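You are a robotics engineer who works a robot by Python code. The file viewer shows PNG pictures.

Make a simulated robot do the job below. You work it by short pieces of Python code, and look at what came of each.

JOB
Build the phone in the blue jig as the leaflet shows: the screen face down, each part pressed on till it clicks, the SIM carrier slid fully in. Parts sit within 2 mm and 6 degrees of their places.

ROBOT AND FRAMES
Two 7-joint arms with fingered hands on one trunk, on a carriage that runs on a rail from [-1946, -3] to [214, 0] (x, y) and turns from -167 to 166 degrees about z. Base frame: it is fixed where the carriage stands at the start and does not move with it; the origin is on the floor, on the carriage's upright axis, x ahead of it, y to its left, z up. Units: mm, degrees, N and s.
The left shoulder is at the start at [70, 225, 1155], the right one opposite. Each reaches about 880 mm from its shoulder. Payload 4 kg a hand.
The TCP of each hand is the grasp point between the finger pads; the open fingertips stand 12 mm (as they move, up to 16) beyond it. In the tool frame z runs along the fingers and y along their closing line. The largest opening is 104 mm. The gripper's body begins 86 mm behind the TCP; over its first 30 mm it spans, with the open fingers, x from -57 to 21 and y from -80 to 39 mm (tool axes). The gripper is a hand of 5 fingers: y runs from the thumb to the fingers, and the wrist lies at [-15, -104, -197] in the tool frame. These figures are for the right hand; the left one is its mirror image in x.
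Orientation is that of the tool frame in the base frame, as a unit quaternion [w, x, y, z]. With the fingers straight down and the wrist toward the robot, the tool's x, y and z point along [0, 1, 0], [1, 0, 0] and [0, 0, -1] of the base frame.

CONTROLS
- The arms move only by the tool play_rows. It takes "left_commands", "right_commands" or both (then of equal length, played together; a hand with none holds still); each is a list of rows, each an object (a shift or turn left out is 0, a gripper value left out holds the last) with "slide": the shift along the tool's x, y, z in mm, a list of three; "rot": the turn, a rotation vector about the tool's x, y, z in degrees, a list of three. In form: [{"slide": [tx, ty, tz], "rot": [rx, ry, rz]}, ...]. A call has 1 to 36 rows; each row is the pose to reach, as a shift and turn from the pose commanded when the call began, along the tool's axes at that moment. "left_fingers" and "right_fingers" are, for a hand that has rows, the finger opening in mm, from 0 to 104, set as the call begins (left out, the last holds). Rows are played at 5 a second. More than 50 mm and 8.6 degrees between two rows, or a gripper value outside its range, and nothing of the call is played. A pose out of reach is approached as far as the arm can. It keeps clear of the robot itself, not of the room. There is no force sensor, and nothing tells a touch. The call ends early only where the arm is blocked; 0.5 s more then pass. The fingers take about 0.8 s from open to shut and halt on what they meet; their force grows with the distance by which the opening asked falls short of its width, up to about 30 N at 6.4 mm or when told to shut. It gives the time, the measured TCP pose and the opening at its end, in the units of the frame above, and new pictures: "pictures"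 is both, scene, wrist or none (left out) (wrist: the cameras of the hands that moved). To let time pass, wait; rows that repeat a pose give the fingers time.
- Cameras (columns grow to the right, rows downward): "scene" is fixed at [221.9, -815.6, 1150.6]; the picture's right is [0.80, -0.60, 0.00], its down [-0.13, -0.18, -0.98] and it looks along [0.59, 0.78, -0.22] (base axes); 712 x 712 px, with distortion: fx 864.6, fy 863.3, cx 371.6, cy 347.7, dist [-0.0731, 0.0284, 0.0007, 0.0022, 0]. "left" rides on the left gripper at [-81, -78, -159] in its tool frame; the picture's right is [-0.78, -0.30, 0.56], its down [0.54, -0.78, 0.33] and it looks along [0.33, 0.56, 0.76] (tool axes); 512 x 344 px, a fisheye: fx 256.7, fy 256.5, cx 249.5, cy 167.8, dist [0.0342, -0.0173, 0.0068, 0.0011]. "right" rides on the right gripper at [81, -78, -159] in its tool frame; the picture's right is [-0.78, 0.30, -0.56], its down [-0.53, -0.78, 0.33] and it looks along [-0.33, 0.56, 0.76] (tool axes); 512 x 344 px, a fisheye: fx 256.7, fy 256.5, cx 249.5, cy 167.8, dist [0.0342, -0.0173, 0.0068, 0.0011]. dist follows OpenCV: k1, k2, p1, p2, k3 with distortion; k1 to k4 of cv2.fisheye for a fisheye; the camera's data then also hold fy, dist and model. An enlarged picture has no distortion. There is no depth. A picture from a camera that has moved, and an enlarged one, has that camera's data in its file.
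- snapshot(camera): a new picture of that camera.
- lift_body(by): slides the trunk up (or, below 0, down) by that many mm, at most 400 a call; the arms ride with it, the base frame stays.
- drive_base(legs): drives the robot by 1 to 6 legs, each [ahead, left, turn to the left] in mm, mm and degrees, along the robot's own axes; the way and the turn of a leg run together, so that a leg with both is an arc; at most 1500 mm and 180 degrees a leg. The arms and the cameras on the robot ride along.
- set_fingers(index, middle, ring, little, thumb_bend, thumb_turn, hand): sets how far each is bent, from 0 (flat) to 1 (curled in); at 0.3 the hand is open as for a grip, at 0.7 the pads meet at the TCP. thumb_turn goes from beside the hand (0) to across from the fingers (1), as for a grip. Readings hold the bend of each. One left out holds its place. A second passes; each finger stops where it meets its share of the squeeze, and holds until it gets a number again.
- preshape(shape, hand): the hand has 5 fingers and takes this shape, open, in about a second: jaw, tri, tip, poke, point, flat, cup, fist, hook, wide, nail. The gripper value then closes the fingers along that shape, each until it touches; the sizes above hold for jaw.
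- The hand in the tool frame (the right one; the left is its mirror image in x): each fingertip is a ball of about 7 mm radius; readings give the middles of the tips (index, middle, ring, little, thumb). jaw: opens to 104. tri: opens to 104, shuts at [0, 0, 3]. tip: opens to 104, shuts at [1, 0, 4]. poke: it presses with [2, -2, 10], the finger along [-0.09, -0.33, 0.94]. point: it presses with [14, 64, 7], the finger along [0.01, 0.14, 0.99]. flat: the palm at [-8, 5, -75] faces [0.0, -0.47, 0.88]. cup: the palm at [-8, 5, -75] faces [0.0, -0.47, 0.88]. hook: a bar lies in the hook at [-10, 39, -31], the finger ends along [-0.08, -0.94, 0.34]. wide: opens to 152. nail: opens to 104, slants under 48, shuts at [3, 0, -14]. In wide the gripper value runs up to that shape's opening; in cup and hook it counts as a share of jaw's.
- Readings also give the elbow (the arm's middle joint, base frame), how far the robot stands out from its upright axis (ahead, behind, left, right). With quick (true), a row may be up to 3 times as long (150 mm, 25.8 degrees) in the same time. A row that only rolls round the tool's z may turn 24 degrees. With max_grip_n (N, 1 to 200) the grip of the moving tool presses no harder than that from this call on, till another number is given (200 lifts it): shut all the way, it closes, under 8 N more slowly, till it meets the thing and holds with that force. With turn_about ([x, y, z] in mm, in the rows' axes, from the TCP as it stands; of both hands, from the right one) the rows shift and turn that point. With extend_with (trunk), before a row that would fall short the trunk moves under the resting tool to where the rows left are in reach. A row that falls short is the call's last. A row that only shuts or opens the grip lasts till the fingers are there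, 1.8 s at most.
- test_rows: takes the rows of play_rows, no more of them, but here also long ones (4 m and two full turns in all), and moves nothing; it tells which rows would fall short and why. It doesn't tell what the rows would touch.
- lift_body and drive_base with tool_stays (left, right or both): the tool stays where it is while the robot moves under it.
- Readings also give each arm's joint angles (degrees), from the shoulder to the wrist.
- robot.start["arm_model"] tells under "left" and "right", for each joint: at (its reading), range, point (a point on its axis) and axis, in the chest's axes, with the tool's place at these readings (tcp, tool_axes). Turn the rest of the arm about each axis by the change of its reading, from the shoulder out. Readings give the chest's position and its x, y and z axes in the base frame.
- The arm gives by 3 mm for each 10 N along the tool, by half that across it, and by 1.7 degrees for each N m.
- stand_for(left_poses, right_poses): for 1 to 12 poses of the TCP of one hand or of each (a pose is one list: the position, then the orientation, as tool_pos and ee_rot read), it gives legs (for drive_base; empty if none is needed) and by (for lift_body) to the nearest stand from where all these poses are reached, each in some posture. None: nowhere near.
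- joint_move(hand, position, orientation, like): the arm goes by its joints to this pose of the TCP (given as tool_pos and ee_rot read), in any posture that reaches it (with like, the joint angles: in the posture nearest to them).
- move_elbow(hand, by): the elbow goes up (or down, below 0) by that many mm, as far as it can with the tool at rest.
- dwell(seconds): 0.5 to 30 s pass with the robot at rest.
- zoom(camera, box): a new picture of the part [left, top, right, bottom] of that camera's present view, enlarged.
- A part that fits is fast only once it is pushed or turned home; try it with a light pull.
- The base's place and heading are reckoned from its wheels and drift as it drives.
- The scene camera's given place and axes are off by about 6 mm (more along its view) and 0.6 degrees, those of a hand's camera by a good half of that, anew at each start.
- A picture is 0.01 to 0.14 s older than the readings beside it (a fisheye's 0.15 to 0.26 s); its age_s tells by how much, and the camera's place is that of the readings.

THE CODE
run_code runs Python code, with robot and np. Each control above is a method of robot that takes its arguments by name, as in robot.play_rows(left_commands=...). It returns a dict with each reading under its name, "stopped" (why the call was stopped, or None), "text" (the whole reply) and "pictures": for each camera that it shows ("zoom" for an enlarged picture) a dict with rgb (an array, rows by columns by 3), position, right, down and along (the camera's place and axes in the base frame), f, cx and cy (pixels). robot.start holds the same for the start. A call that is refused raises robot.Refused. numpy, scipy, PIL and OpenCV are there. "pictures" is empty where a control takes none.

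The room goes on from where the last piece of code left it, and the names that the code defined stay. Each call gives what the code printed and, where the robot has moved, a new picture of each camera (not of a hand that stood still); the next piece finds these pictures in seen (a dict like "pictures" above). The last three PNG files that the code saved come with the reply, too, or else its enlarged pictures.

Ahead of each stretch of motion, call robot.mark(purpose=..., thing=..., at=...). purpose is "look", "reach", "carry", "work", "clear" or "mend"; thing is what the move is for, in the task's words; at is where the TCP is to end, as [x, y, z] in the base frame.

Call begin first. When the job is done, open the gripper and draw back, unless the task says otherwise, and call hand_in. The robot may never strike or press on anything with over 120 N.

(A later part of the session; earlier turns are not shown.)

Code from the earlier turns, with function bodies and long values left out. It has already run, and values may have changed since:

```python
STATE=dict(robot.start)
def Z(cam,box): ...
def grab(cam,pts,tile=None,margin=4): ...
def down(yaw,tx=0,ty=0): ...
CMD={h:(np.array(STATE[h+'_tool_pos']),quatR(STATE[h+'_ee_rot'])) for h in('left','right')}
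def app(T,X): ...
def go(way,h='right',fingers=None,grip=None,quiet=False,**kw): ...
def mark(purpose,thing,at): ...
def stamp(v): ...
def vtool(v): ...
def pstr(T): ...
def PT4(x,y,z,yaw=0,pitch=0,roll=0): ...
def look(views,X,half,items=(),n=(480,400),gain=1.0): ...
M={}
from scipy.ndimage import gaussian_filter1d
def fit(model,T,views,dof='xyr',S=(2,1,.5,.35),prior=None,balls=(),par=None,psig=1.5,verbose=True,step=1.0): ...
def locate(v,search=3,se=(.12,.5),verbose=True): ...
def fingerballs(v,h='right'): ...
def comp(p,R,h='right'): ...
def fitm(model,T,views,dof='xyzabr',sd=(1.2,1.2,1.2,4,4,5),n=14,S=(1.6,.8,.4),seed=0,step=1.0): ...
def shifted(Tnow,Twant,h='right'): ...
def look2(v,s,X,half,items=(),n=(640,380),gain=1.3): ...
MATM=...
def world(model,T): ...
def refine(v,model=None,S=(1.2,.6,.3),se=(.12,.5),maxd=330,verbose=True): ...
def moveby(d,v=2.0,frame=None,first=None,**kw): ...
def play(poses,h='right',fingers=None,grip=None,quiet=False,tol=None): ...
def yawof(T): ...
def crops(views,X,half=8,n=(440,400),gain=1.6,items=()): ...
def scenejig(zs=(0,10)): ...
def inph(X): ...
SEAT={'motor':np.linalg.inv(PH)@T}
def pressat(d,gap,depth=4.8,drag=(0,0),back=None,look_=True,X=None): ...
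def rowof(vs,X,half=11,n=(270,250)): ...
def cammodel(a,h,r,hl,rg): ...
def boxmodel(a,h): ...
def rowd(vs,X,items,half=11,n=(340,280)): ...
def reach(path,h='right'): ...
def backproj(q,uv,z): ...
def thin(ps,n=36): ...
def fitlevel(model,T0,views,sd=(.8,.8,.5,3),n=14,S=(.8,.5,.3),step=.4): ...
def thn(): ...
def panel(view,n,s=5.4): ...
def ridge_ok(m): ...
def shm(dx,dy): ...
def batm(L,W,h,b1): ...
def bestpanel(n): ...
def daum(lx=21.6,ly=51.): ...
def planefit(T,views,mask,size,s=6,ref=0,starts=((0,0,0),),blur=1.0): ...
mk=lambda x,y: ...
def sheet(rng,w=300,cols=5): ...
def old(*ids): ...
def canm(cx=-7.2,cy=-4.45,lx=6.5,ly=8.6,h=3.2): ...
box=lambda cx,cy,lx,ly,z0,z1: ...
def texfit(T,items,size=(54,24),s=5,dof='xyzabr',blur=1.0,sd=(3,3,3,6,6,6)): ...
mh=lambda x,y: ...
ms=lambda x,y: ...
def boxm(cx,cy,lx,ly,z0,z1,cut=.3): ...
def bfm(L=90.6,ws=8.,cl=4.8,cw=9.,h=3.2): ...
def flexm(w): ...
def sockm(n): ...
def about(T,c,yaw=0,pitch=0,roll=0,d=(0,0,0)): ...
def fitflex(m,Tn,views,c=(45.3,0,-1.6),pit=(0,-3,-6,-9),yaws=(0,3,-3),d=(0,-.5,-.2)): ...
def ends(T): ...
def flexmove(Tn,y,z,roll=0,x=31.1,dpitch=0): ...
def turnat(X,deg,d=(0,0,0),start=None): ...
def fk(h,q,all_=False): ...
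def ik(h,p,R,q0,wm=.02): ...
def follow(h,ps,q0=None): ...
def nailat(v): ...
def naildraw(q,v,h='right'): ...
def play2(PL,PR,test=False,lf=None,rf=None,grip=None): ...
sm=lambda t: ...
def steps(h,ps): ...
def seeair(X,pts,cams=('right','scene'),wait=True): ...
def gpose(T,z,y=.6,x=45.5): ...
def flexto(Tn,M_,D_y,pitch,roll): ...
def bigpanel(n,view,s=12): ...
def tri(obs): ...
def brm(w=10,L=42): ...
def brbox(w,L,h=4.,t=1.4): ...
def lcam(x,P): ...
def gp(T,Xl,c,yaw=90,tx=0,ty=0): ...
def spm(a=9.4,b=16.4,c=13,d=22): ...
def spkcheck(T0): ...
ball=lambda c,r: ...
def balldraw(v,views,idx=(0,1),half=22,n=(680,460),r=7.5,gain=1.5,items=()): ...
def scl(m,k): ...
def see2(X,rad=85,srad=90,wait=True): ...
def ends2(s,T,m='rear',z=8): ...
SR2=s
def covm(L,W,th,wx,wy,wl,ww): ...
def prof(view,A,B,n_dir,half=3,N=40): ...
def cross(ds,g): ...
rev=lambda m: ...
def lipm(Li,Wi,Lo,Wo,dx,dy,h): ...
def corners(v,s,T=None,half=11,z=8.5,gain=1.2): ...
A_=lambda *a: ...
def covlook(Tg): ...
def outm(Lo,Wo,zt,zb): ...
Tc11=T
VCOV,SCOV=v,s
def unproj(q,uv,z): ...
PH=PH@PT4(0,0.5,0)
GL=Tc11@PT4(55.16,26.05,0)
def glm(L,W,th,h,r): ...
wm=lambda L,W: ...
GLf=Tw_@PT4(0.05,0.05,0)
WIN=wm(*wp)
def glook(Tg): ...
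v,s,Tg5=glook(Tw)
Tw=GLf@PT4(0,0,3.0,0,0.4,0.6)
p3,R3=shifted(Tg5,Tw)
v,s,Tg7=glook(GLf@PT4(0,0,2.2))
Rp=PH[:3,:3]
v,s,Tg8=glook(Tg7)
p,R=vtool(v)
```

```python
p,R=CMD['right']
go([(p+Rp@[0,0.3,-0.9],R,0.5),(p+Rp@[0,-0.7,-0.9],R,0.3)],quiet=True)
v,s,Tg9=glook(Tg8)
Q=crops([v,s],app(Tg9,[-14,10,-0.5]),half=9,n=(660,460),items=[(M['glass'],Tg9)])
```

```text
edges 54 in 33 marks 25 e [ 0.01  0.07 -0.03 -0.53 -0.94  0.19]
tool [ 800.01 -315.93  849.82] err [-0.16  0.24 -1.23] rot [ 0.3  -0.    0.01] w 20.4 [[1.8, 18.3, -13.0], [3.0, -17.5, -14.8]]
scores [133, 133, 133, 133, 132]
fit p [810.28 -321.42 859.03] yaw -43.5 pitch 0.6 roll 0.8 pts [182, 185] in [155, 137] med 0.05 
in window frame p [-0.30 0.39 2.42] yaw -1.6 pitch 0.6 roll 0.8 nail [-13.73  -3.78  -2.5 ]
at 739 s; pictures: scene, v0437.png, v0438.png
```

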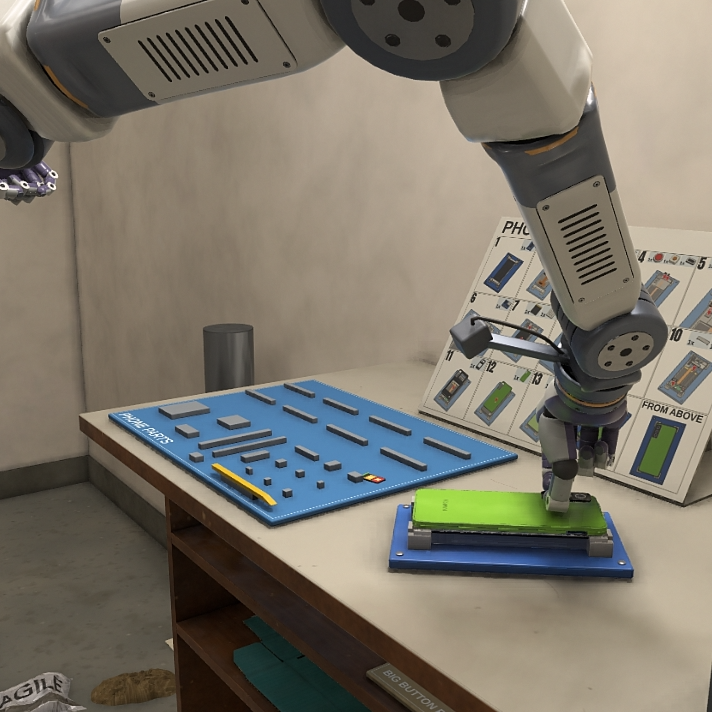

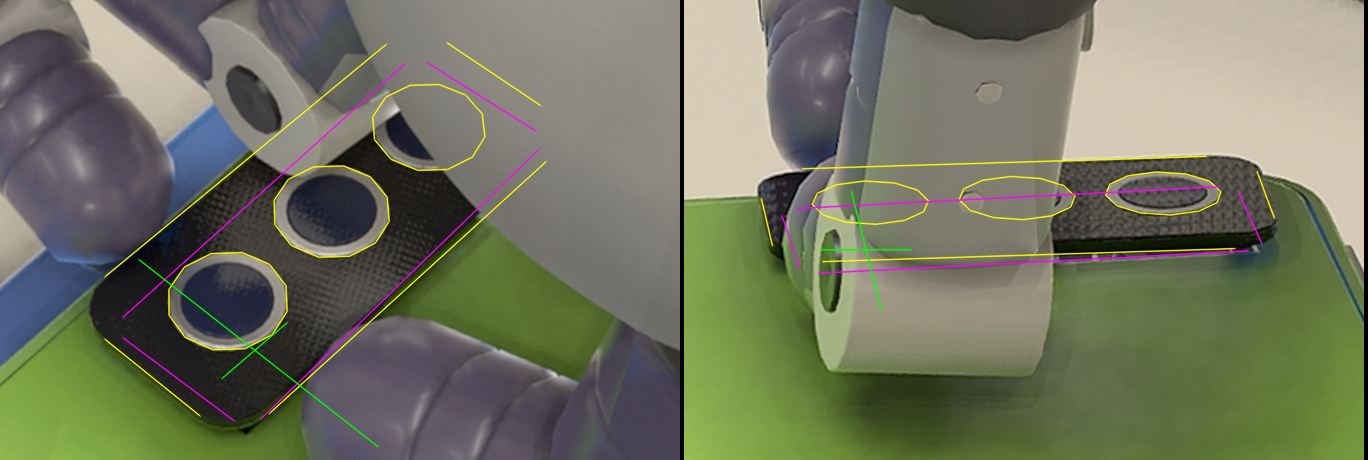

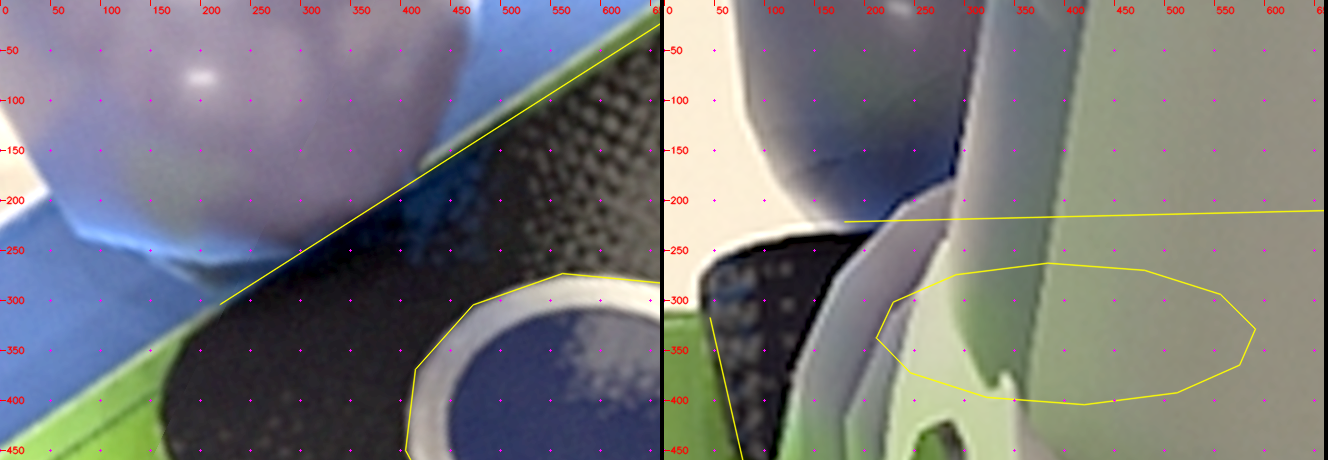

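```python
p,R=CMD['right']
go([(p+Rp@[0,-0.2,0.5],R,0.5),(p+Rp@[0,-0.8,0.5],R,0.3)],quiet=True)
v,s,Tg10=glook(Tg9)
def phfit(v,s,P0=None):
    m=[(app(SEAT['cover'],a),app(SEAT['cover'],b),None) for a,b,_ in [M['cover'][2],(A_(-72,-37.11,0),A_(20,-37.11,0),0),(A_(-72,37.11,0),A_(15,37.11,0),0)]]
    return m
Q=crops([v,s],app(Tg10,[-14,10,-0.5]),half=9,n=(660,460),items=[(M['glass'],Tg10)])
```

```text
edges 55 in 32 marks 25 e [ 0.02  0.08 -0.04 -0.71 -0.56 -1.02]
tool [ 798.83 -317.9   851.01] err [-0.8  -1.14 -0.54] rot [0.29 0.01 0.01] w 20.4 [[1.8, 18.3, -13.0], [3.0, -17.5, -14.8]]
scores [111, 109, 106, 106, 105]
fit p [810.10 -322.06 858.87] yaw -35.4 pitch -0.2 roll 0.8 pts [185, 188] in [155, 138] med 0.05 
in window frame p [-0.01 -0.21 2.27] yaw 6.5 pitch -0.2 roll 0.8 nail [-14.18  -3.46  -0.97]
at 740 s; pictures: scene, v0439.png, v0440.png
```

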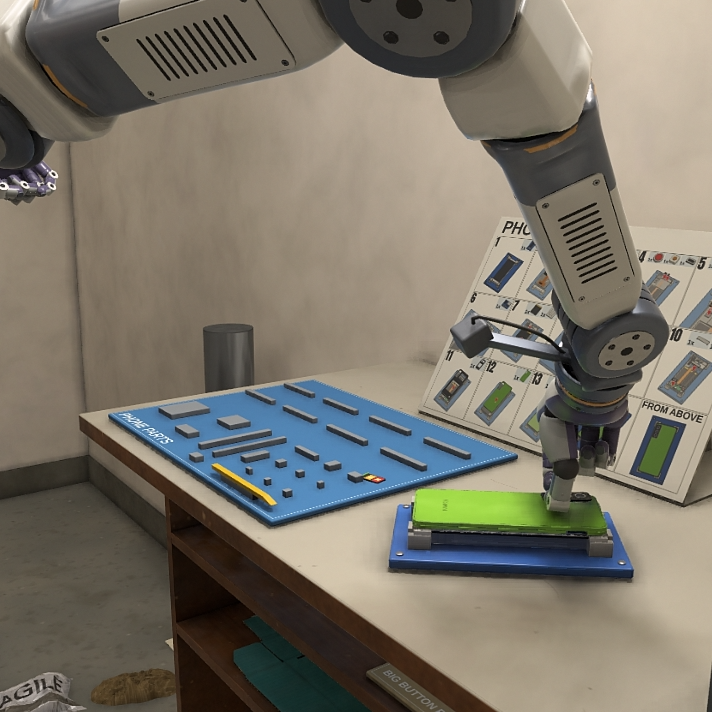

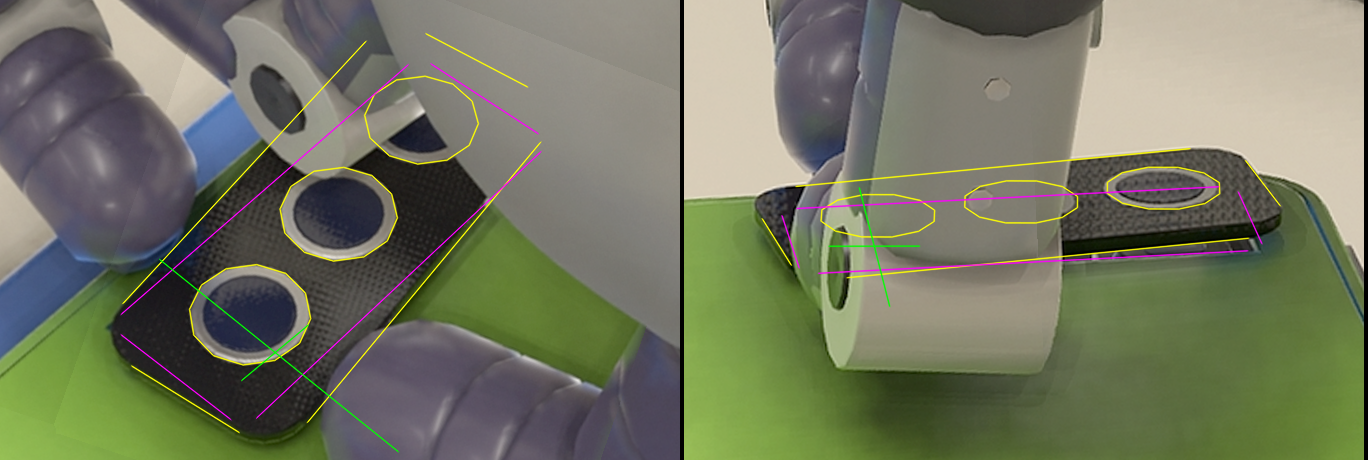

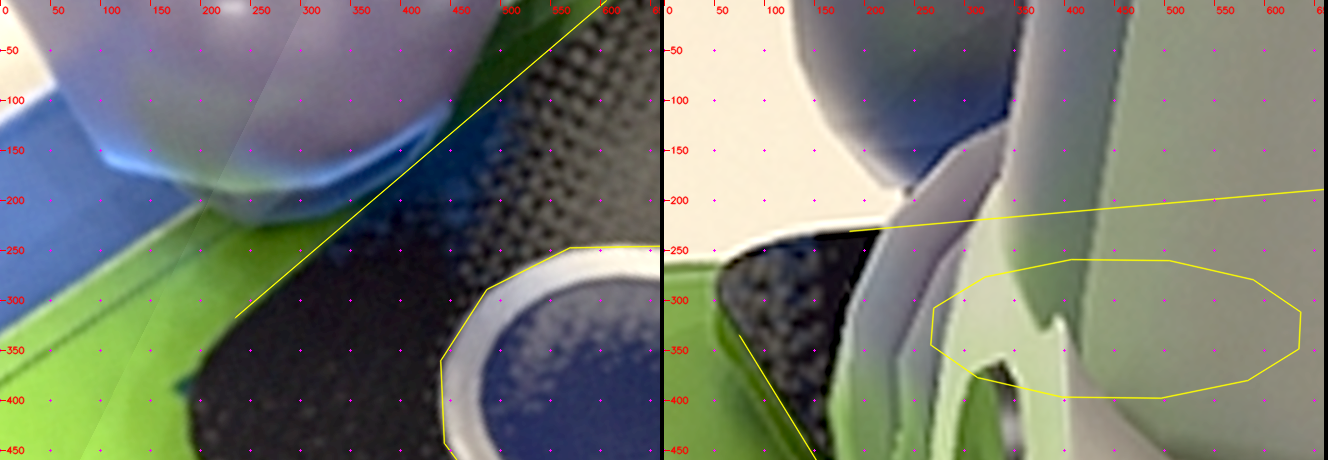

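```python
N=app(np.linalg.inv(GLf),nailat(v));print(N)
d=np.array([-14.8,0.0,1.15])-N+[0,-0.4,0]
print(d)
moveby(d,v=1.2)
v,s,Tg11=glook(Tg10)
print('NC in window',app(np.linalg.inv(GLf),nailat(v)))
```

```text
[-13.71  -5.23   1.21]
[-1.09  4.83 -0.06]
edges 70 in 36 marks 25 e [-0.02  0.1  -0.03 -0.04 -0.95 -0.74]
tool [ 801.57 -312.9   850.7 ] err [-0.47 -0.46 -0.79] rot [0.29 0.02 0.01] w 20.5 [[1.8, 18.3, -13.0], [3.0, -17.5, -14.8]]
scores [127, 127, 127, 127, 127]
fit p [810.38 -321.98 858.84] yaw -39.2 pitch -0.4 roll 0.7 pts [175, 189] in [150, 131] med 0.06 
in window frame p [0.14 0.04 2.23] yaw 2.7 pitch -0.4 roll 0.7 nail [-15.13   0.99  -1.25]
NC in window [-15.01   0.33   0.91]
at 742 s; pictures: scene, right, v0441.png
```

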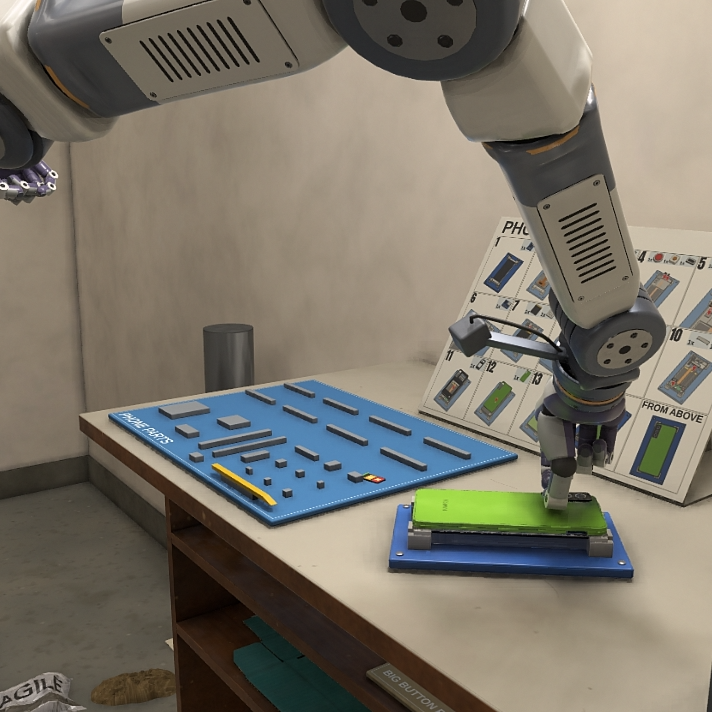

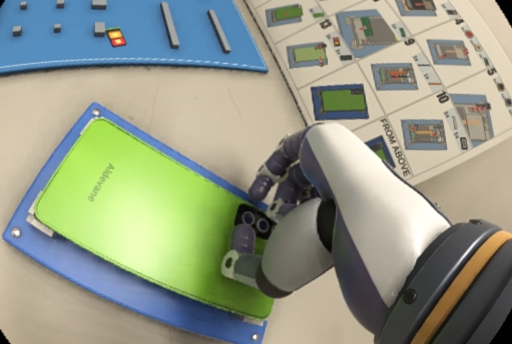

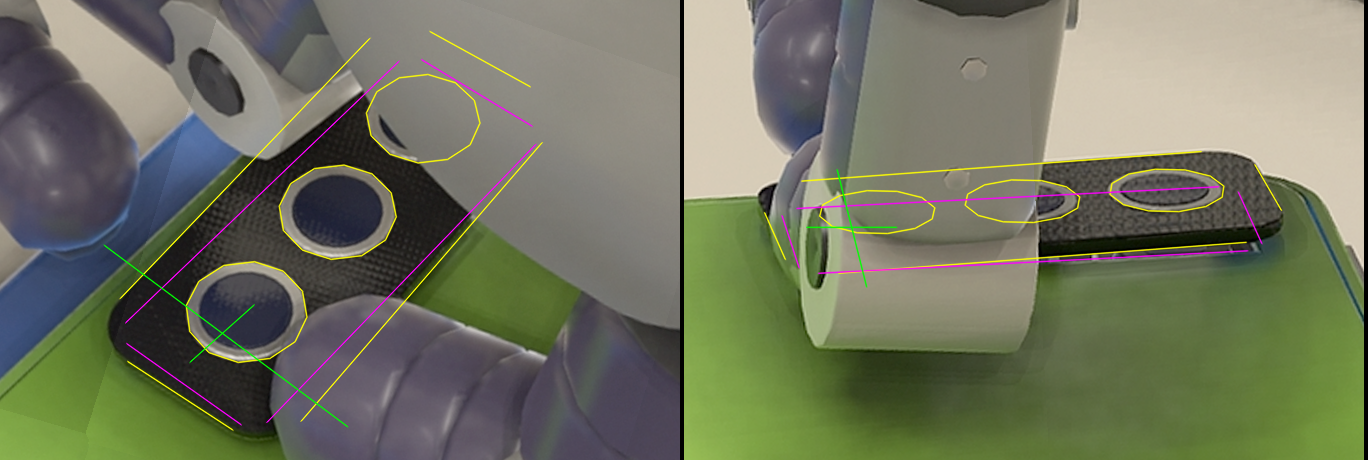

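```python
play([CMD['right']]*2,fingers=18.6,quiet=True)
v,s,Tg12=glook(Tg11@PT4(0,0,0,-2))
print('NC in window',app(np.linalg.inv(GLf),nailat(v)))
```

```text
edges 68 in 36 marks 24 e [-0.02  0.09 -0.04 -0.   -0.93 -0.78]
tool [ 801.63 -312.93  850.78] err [-0.41 -0.5  -0.71] rot [0.29 0.   0.  ] w 18.9 [[3.2, 16.9, -13.2], [3.0, -17.5, -14.8]]
scores [131, 131, 131, 131, 131]
fit p [810.32 -321.96 858.89] yaw -39.1 pitch -0.1 roll 0.8 pts [177, 187] in [156, 135] med 0.05 
in window frame p [0.09 0.01 2.29] yaw 2.8 pitch -0.1 roll 0.8 nail [-15.     1.05  -1.3 ]
NC in window [-14.95   0.34   0.98]
at 743 s; pictures: scene, v0442.png
```

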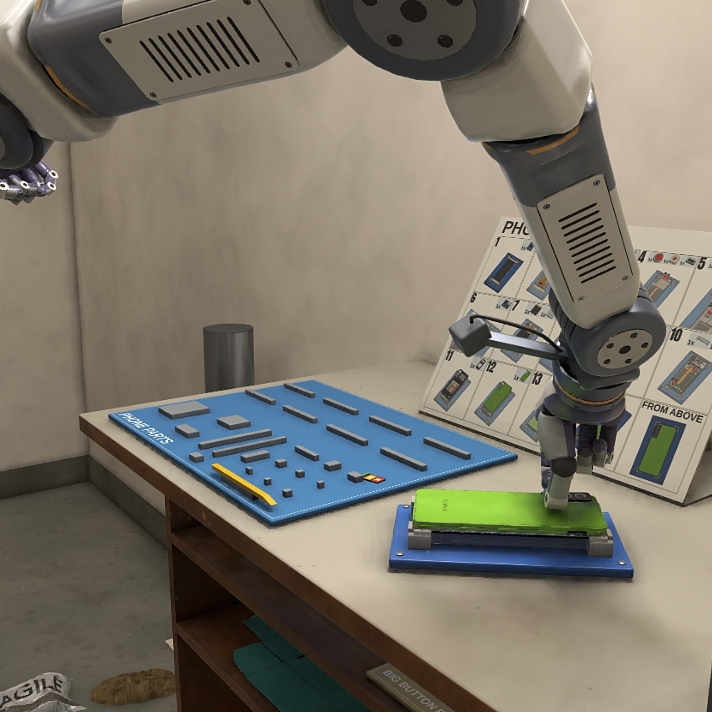

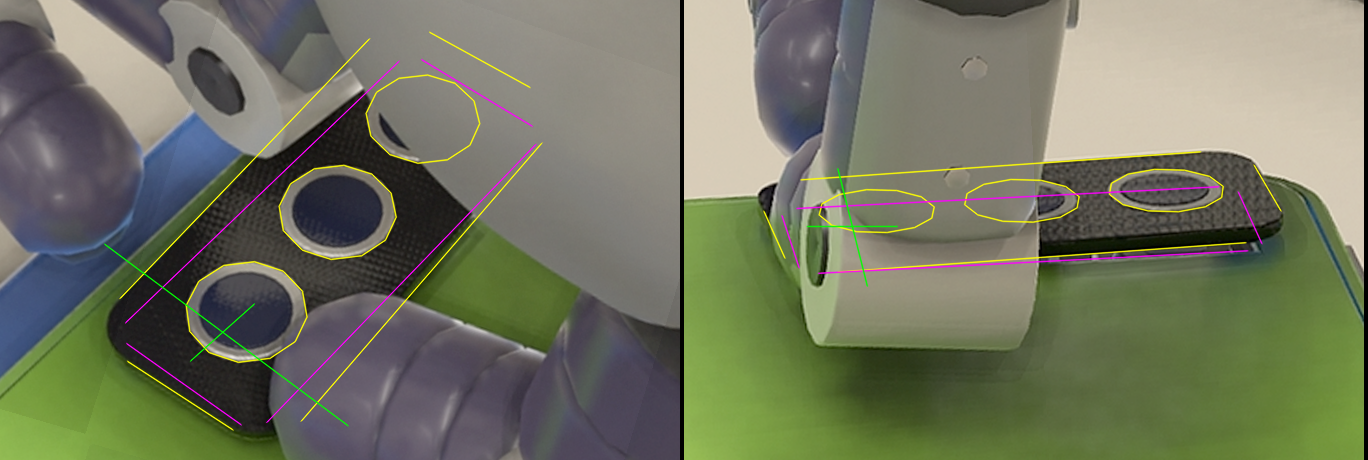

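```python
play([CMD['right']]*2,fingers=17.2,quiet=True)
v,s,Tg13=glook(Tg12@PT4(0,0,0,-2))
print('NC in window',app(np.linalg.inv(GLf),nailat(v)))
```

```text
edges 70 in 31 marks 24 e [-0.02  0.09 -0.03 -0.   -0.96 -0.8 ]
tool [ 801.62 -312.9   850.76] err [-0.42 -0.47 -0.74] rot [0.29 0.01 0.01] w 17.9 [[3.2, 16.0, -12.6], [3.6, -17.1, -13.6]]
scores [137, 137, 137, 137, 136]
fit p [810.45 -321.74 858.94] yaw -40.8 pitch 0.3 roll 0.8 pts [181, 190] in [172, 139] med 0.05 
in window frame p [0.03 0.26 2.34] yaw 1.1 pitch 0.3 roll 0.8 nail [-15.     0.36  -1.47]
NC in window [-14.97   0.36   0.96]
at 744 s; pictures: scene, v0443.png
```

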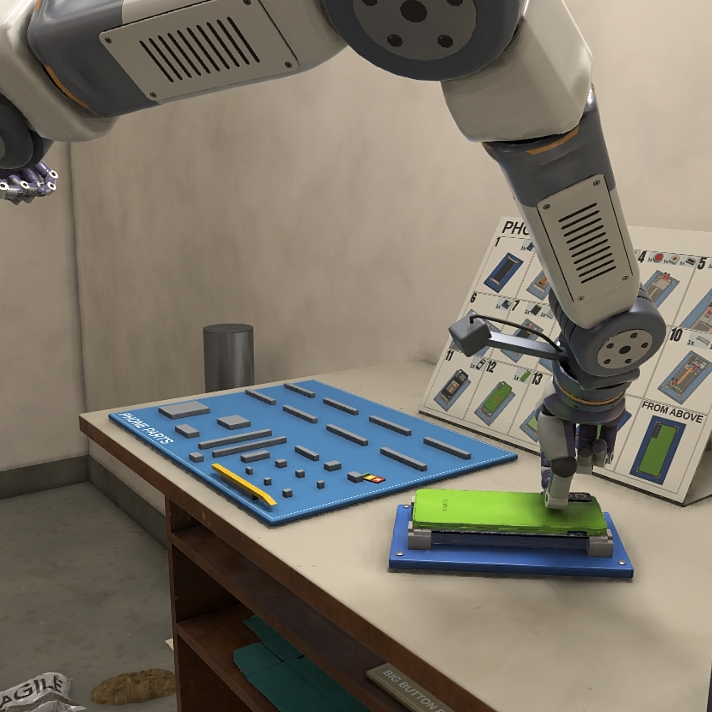

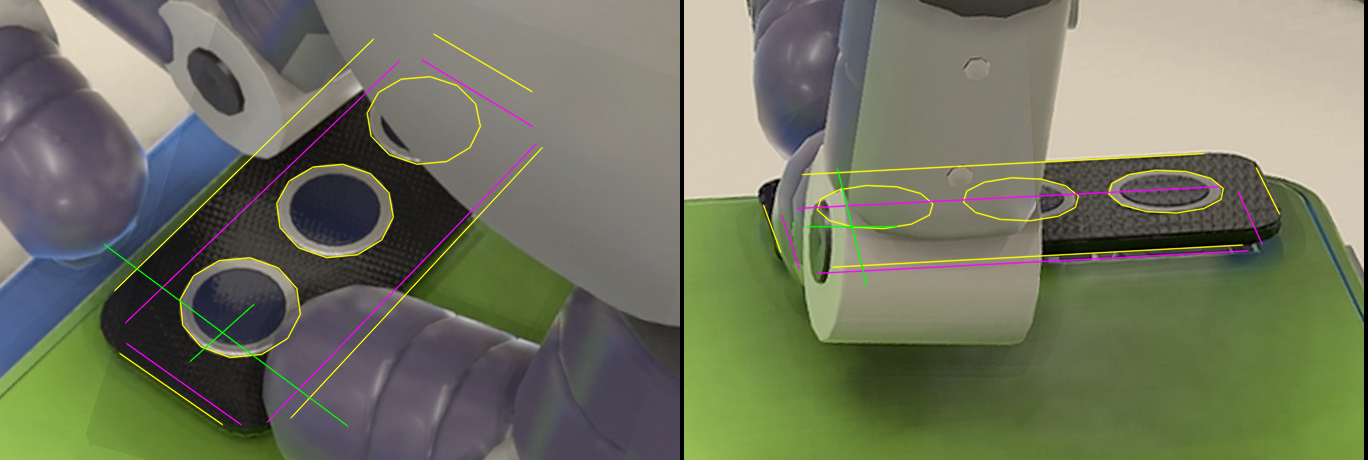

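```python
COVV=[(A_(-81.48,-27,0),A_(-81.48,27,0),None),(A_(-72,-37.11,0),A_(15,-37.11,0),None),(A_(-72,37.11,0),A_(15,37.11,0),None),(A_(81.48,-27,0),A_(81.48,10,0),None),(A_(50,-37.11,0),A_(72,-37.11,0),None)]
def covpose(s,T0,v=None):
    T=fit(COVV,T0,[s] if v is None else [s,v],'xyr',S=(.5,.35,.25),verbose=True);return T
Ta=covpose(SCOV,Tc11);s2=scenejig();Tb=covpose(s2,Tc11);print(pstr(np.linalg.inv(Ta)@Tb))
def skirt(vw):
    out=[]
    for key,(a,b,n) in {'skirt foot':([-68,-38.7,1.8],[-40,-38.7,1.8],[0,0,1]),'skirt mid':([15,-38.7,1.8],[30,-38.7,1.8],[0,0,1]),'foot':([-83.1,-20,7.85],[-83.1,10,7.85],[1,0,0]),'top':([83.1,-20,7.85],[83.1,10,7.85],[1,0,0])}.items():
        ds,I=prof(vw,app(PH,a),app(PH,b),PH[:3,:3]@n,half=1.2,N=80);g=I[:,1]-I[:,2];gr=abs(np.gradient(gaussian_filter1d(g,1.5)));w=np.clip(gr-gr.max()*.5,0,None);out.append(round((w*ds).sum()/w.sum(),2))
    return out
print(skirt(SCOV),skirt(s2),skirt(SR2))
look([s],app(GLf,[12,-4,0]),14,[(WIN,GLf)],n=(1000,500),gain=1.6)
```

```text
fit p [751.77 -304.86 856.45] yaw -42.0 pitch -0.1 roll 0.1 pts [264] in [260] med 0.03 
fit p [751.44 -304.42 856.45] yaw -41.7 pitch -0.1 roll 0.1 pts [284] in [222] med 0.04 
p [-0.54 0.11 0.00] yaw 0.3 pitch 0.0 roll 0.0
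[np.float64(0.17), np.float64(0.06), np.float64(-0.11), np.float64(-0.1)] [np.float64(0.07), np.float64(0.01), np.float64(0.33), np.float64(-0.39)] [np.float64(0.17), np.float64(0.06), np.float64(-0.16), np.float64(-0.16)]
at 744 s; pictures: v0444.png
```

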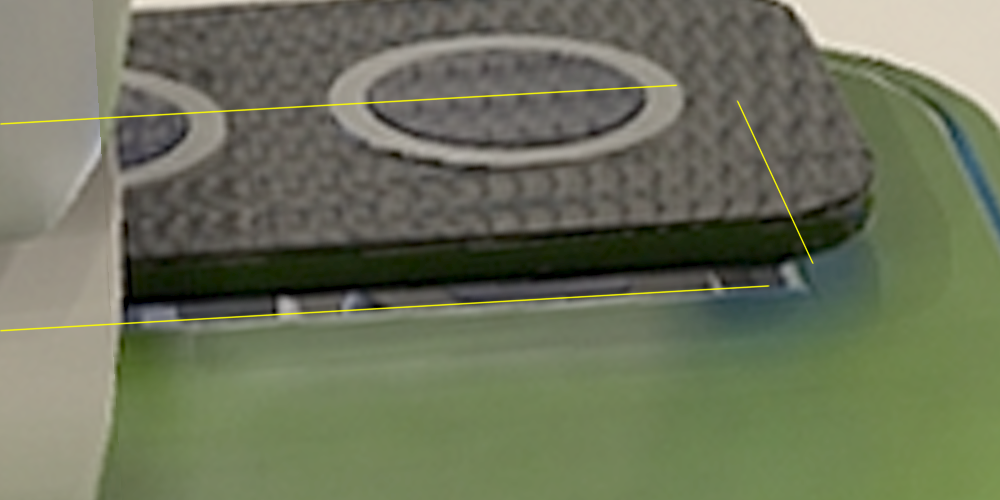

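```python
def phone2():
    vw=stamp(grab('right',[app(PH,[a,b,8]) for a in(-88,0,88) for b in(-45,42)]))
    for b in [[0,0,176,176],[130,0,306,176],[270,0,446,176],[130,168,306,344],[0,168,176,344]]: vw['tiles'].append(dict(Z('right',b),coarse=True))
    locate(vw,verbose=False);refine(vw,MATM,maxd=900,verbose=False);vw['balls']=fingerballs(vw);sw=scenejig();sw['balls']=vw['balls'];return vw,sw
vw,sw=phone2()
# outer lines of the rear frame and the seam lines, calibrated on the pictures taken just after the cover clicked
PHC=PH.copy()
def outer(Lo,Wo,zb):
    return [(A_(-68,-Wo/2,zb),A_(20,-Wo/2,zb),None),(A_(-Lo/2,-26,7.85),A_(-Lo/2,26,7.85),None),(A_(Lo/2,-26,7.85),A_(Lo/2,12,7.85),None),(A_(-70,Wo/2,7.85),A_(10,Wo/2,7.85),None)]
P0,op=fit(outer,PH,[VCOV,SCOV],'xyr',S=(.6,.4,.3),par=[166.3,77.4,1.8],psig=.3);print(pstr(np.linalg.inv(PH)@P0))
OUT=outer(*op)
P1=fit(OUT,P0,[vw,sw],'xyr',S=(.9,.6,.4,.3));print('moved',pstr(np.linalg.inv(P0)@P1))
for x_ in([vw],[sw]): print(pstr(np.linalg.inv(fit(OUT,P0,[VCOV if x_[0] is vw else SCOV],'xyr',S=(.4,.3),verbose=False))@fit(OUT,P1,x_,'xyr',S=(.6,.4,.3),verbose=False)))
GL0=np.linalg.inv(P0)@GLf
print('glass in window',pstr(np.linalg.inv(P1@GL0)@Tg13))
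look([vw,sw],app(PH,[-70,-20,6]),26,[(OUT,P1)],n=(680,460))
look([vw,sw],app(PH,[70,-20,6]),26,[(OUT,P1)],n=(680,460))
```

```text
fit p [751.95 -304.63 848.27] yaw -42.0 pitch 0.0 roll 0.0 pts [208, 235] in [200, 203] med 0.02 [166.53  77.49   1.66]
p [-0.01 0.07 0.00] yaw -0.2 pitch 0.0 roll 0.0
fit p [751.46 -304.44 848.27] yaw -42.0 pitch 0.0 roll 0.0 pts [224, 258] in [223, 195] med 0.04 
moved p [-0.49 -0.20 0.00] yaw 0.0 pitch 0.0 roll 0.0
p [-0.41 -0.21 0.00] yaw 0.0 pitch 0.0 roll 0.0
p [-0.53 -0.12 0.00] yaw 0.1 pitch 0.0 roll 0.0
glass in window p [0.54 0.42 2.34] yaw 1.0 pitch 0.3 roll 0.8
at 744 s; pictures: v0445.png, v0446.png
```

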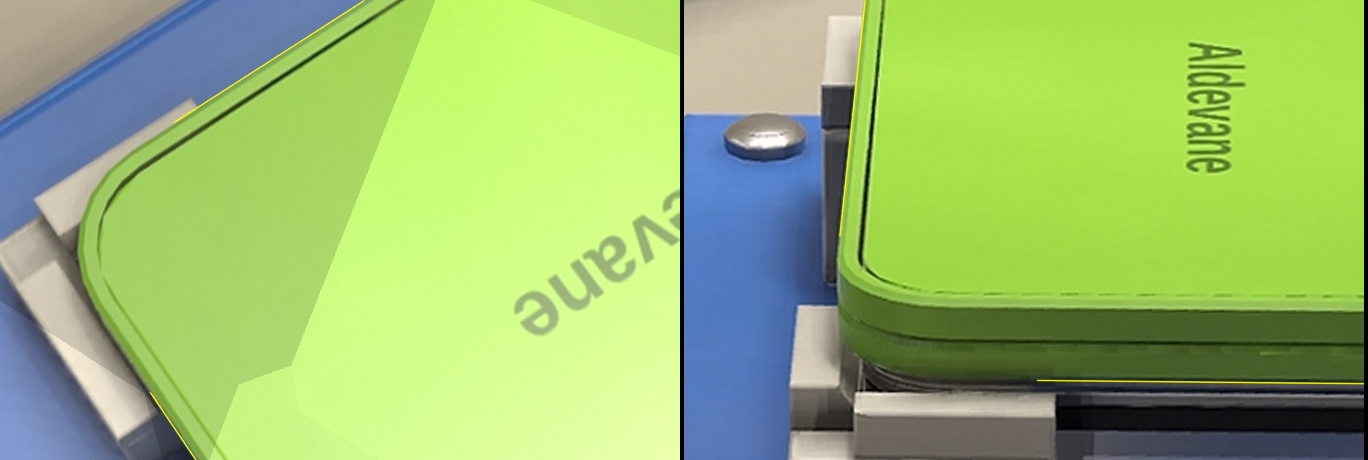

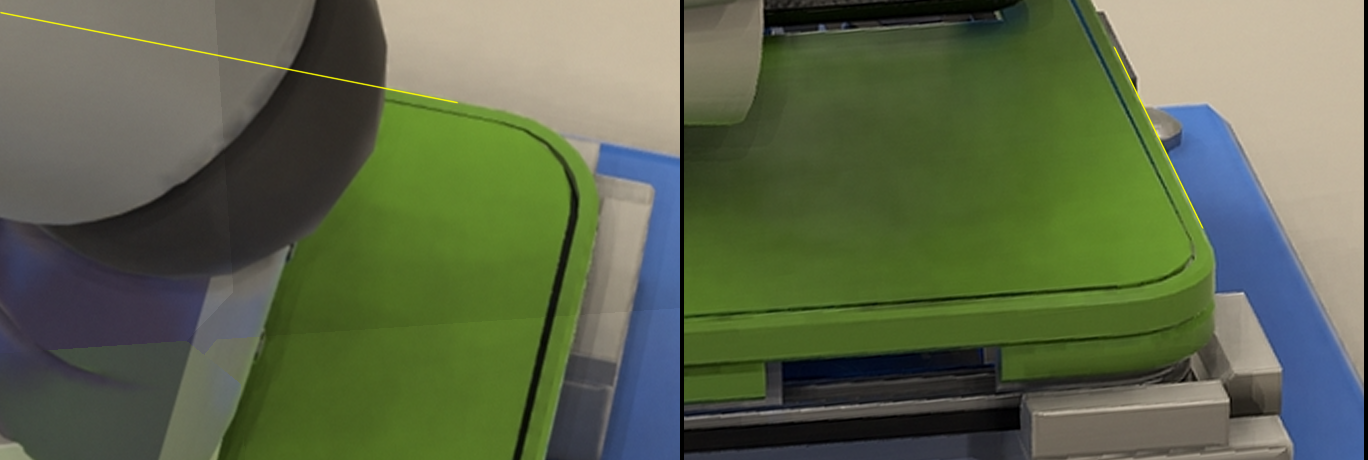

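```python
PH=P1;PYAW=yawof(PH);GLf=P1@GL0;PHLOC=OUT;PHM=world(PHLOC,PH);Rp=PH[:3,:3]
p,R=CMD['right']
mark('work','camera glass',GLf[:3,3]+[0,0,-4])
go([(p+Rp@[0,-0.5,0.3],R,0.6)],fingers=22,quiet=True)
Rn=down(PYAW+90,0,0)
X=app(GLf,[-10.5,0.3,2.8+2.2])
pc,Rc=comp(X-Rn@thn(),Rn)
print(thn(),inph(pc),inph(p))
go([(p+Rp@[0,-0.5,4.6],R,2.2),(pc,Rc,4)],quiet=True)
v,s,Tg14=glook(Tg13)
p,R=vtool(v);print('thumb nail',app(np.linalg.inv(GLf),p+R@thn()))
```

```text
[  2.4 -17.   -6.7] [46.78 44.09  7.37] [42.94 27.9   3.22]
edges 51 in 28 marks 22 e [-0.03 -0.01 -0.03  0.08 -0.34 -0.05]
tool [ 815.04 -303.43  855.15] err [-0.68 -0.47 -0.49] rot [-0.01  0.09 -0.05] w 20.6 [[3.7, 17.7, -13.3], [1.4, -18.8, -14.9]]
scores [139, 135, 135, 134, 132]
fit p [811.04 -321.00 858.50] yaw -40.0 pitch 0.3 roll 0.9 pts [97, 271] in [72, 233] med 0.05 
in window frame p [0.49 1.36 1.90] yaw 1.9 pitch 0.3 roll 0.9 nail [-11.07  15.63   3.04]
thumb nail [-10.73   0.16   5.32]
at 747 s; pictures: scene, right, v0447.png
```

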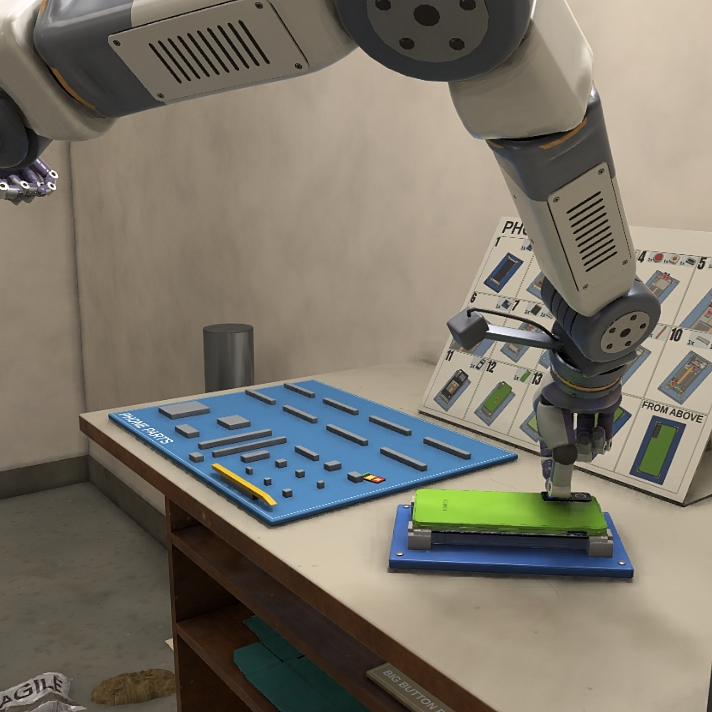

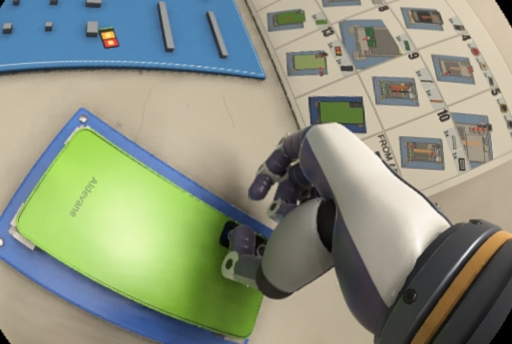

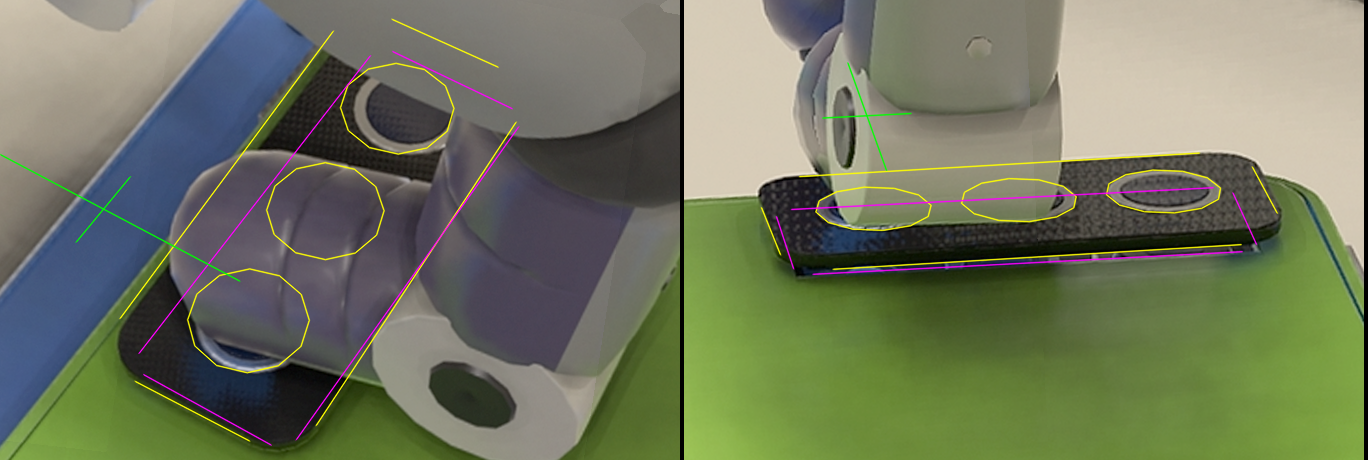

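```python
p0_,R0_=CMD['right']
a=p0_+[0,0,-2.4];b=p0_+[0,0,-4.4];c=b+Rp@[-1.8,-1.6,0]
go([(a,R0_,1.3),(b,R0_,0.8),(c,R0_,0.8)],quiet=True)
def glook2(Tg,dof='xyzabr'):
    v,s=see2(GL[:3,3],rad=40,srad=45)
    vw,sw=phone2();P=fit(OUT,PH,[vw,sw],'xyr',S=(.9,.6,.4,.3),verbose=False);print('phone moved',pstr(np.linalg.inv(PH)@P))
    G=P@GL0
    T=fitm(M['glass'],Tg,[v,s],dof=dof,n=10,sd=(.5,.5,.5,1.5,2,1),step=.5)
    print('in window frame',pstr(np.linalg.inv(G)@T));p,R=vtool(v);print('thumb nail',app(np.linalg.inv(G),p+R@thn()))
    look2(v,s,GL[:3,3],30,[(M['glass'],T),(WIN,G)],n=(680,460));look([s],G[:3,3],27,n=(1300,420),gain=1.5);return v,s,T,P
v,s,Tg15,P2=glook2(GLf@PT4(0,0,2.0,0,-2,0))
```

```text
edges 57 in 32 marks 22 e [ 0.01 -0.04 -0.04 -0.68 -0.86 -0.27]
tool [ 812.84 -303.58  851.34] err [-0.47 -0.63  0.1 ] rot [-0.05  0.09 -0.04] w 21.5 [[3.7, 17.7, -13.3], [2.7, -19.1, -15.1]]
phone moved p [0.02 -0.36 0.00] yaw 0.0 pitch 0.0 roll 0.0
scores [114, 114, 113, 113, 113]
fit p [809.62 -321.58 859.02] yaw -41.3 pitch -3.8 roll 0.9 pts [63, 231] in [58, 183] med 0.04 
in window frame p [-0.19 0.35 2.42] yaw 0.6 pitch -3.8 roll 0.9
thumb nail [-12.29  -1.36   1.52]
at 750 s; pictures: scene, right, v0448.png, v0449.png
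```

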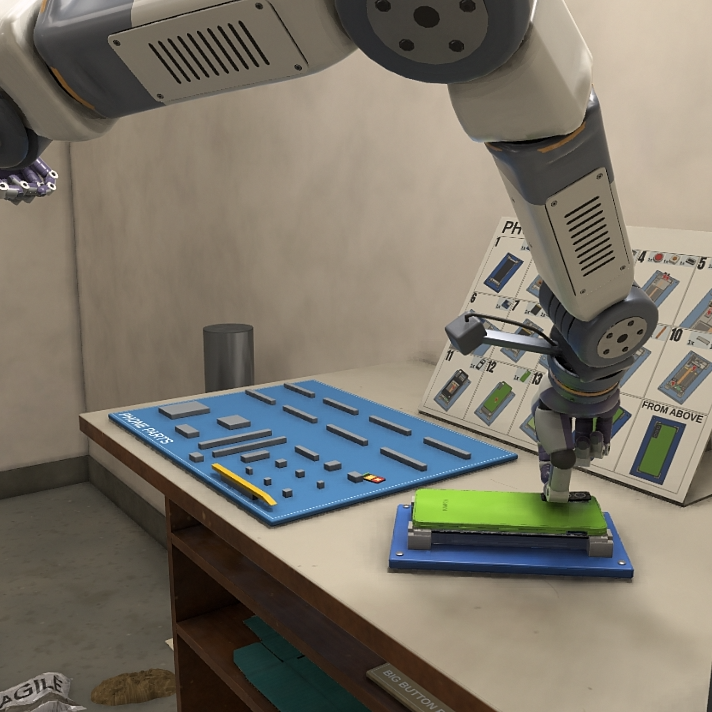

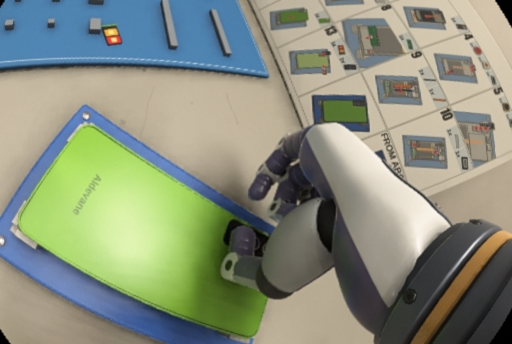

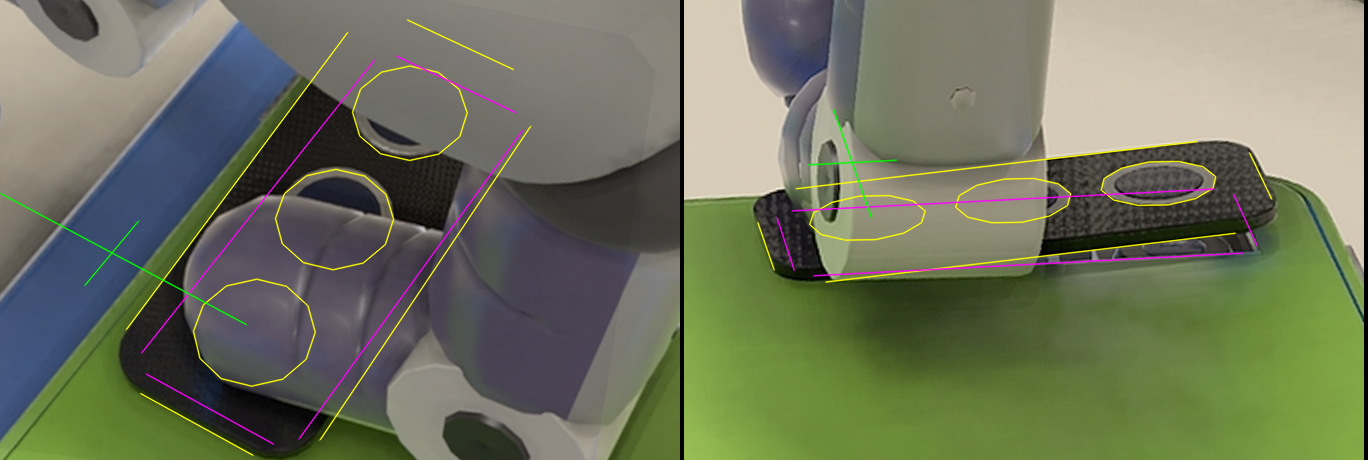

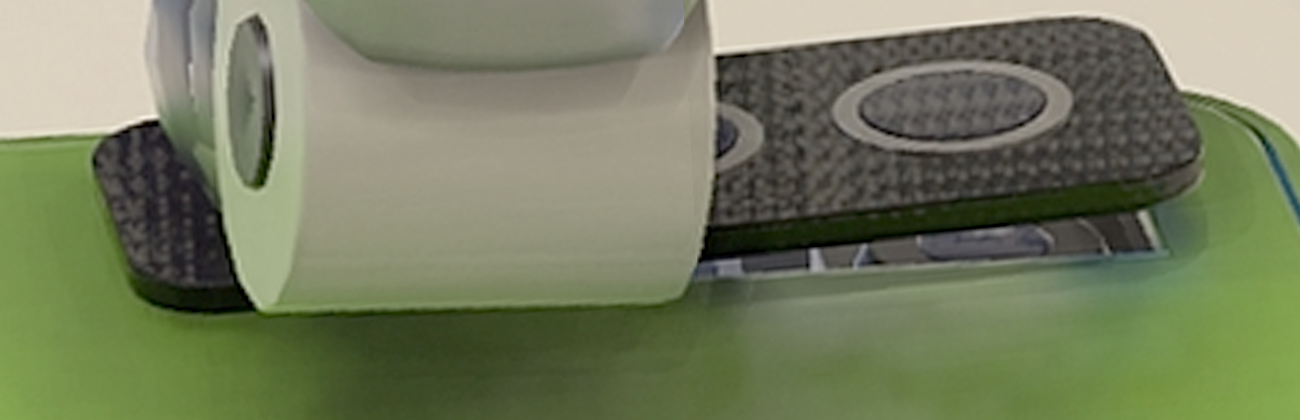

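```python
PH=P2;PYAW=yawof(PH);GLf=PH@GL0;PHM=world(PHLOC,PH);Rp=PH[:3,:3]
p,R=CMD['right']
go([(p+[0,0,2.2],R,1.1),(p+[0,0,4.2],R,2),(p+Rp@[12.3,1.4,4.2],R,5)],quiet=True)
v,s,Tg16,P3=glook2(GLf@PT4(0,0,2.35,0,0,0),dof='xyzbr')
T=fit(M['glass'],GLf@PT4(0,0,2.35,0,0,0.6),[v,s],'xybr',S=(1,.5,.3),step=.5);print(pstr(np.linalg.inv(P3@GL0)@T))
```

```text
edges 46 in 29 marks 22 e [-0.04  0.01 -0.02  0.54 -1.06 -0.59]
tool [ 822.47 -310.67  854.86] err [-0.92 -0.54 -0.58] rot [ 0.01  0.08 -0.03] w 21.4 [[3.7, 17.7, -13.3], [2.7, -19.1, -15.1]]
phone moved p [-0.05 -0.09 0.00] yaw -0.0 pitch 0.0 roll 0.0
scores [148, 133, 132, 132, 132]
fit p [810.31 -321.82 858.79] yaw -41.0 pitch 0.0 roll 0.0 pts [169, 257] in [159, 155] med 0.06 
in window frame p [0.53 0.74 2.19] yaw 0.9 pitch 0.0 roll 0.0
thumb nail [-0.33 -0.11  5.03]
fit p [810.14 -321.98 858.96] yaw -42.0 pitch -0.4 roll 0.6 pts [165, 255] in [129, 202] med 0.05 
p [0.51 0.50 2.35] yaw -0.2 pitch -0.4 roll 0.6
at 752 s; pictures: scene, right, v0450.png, v0451.png
```

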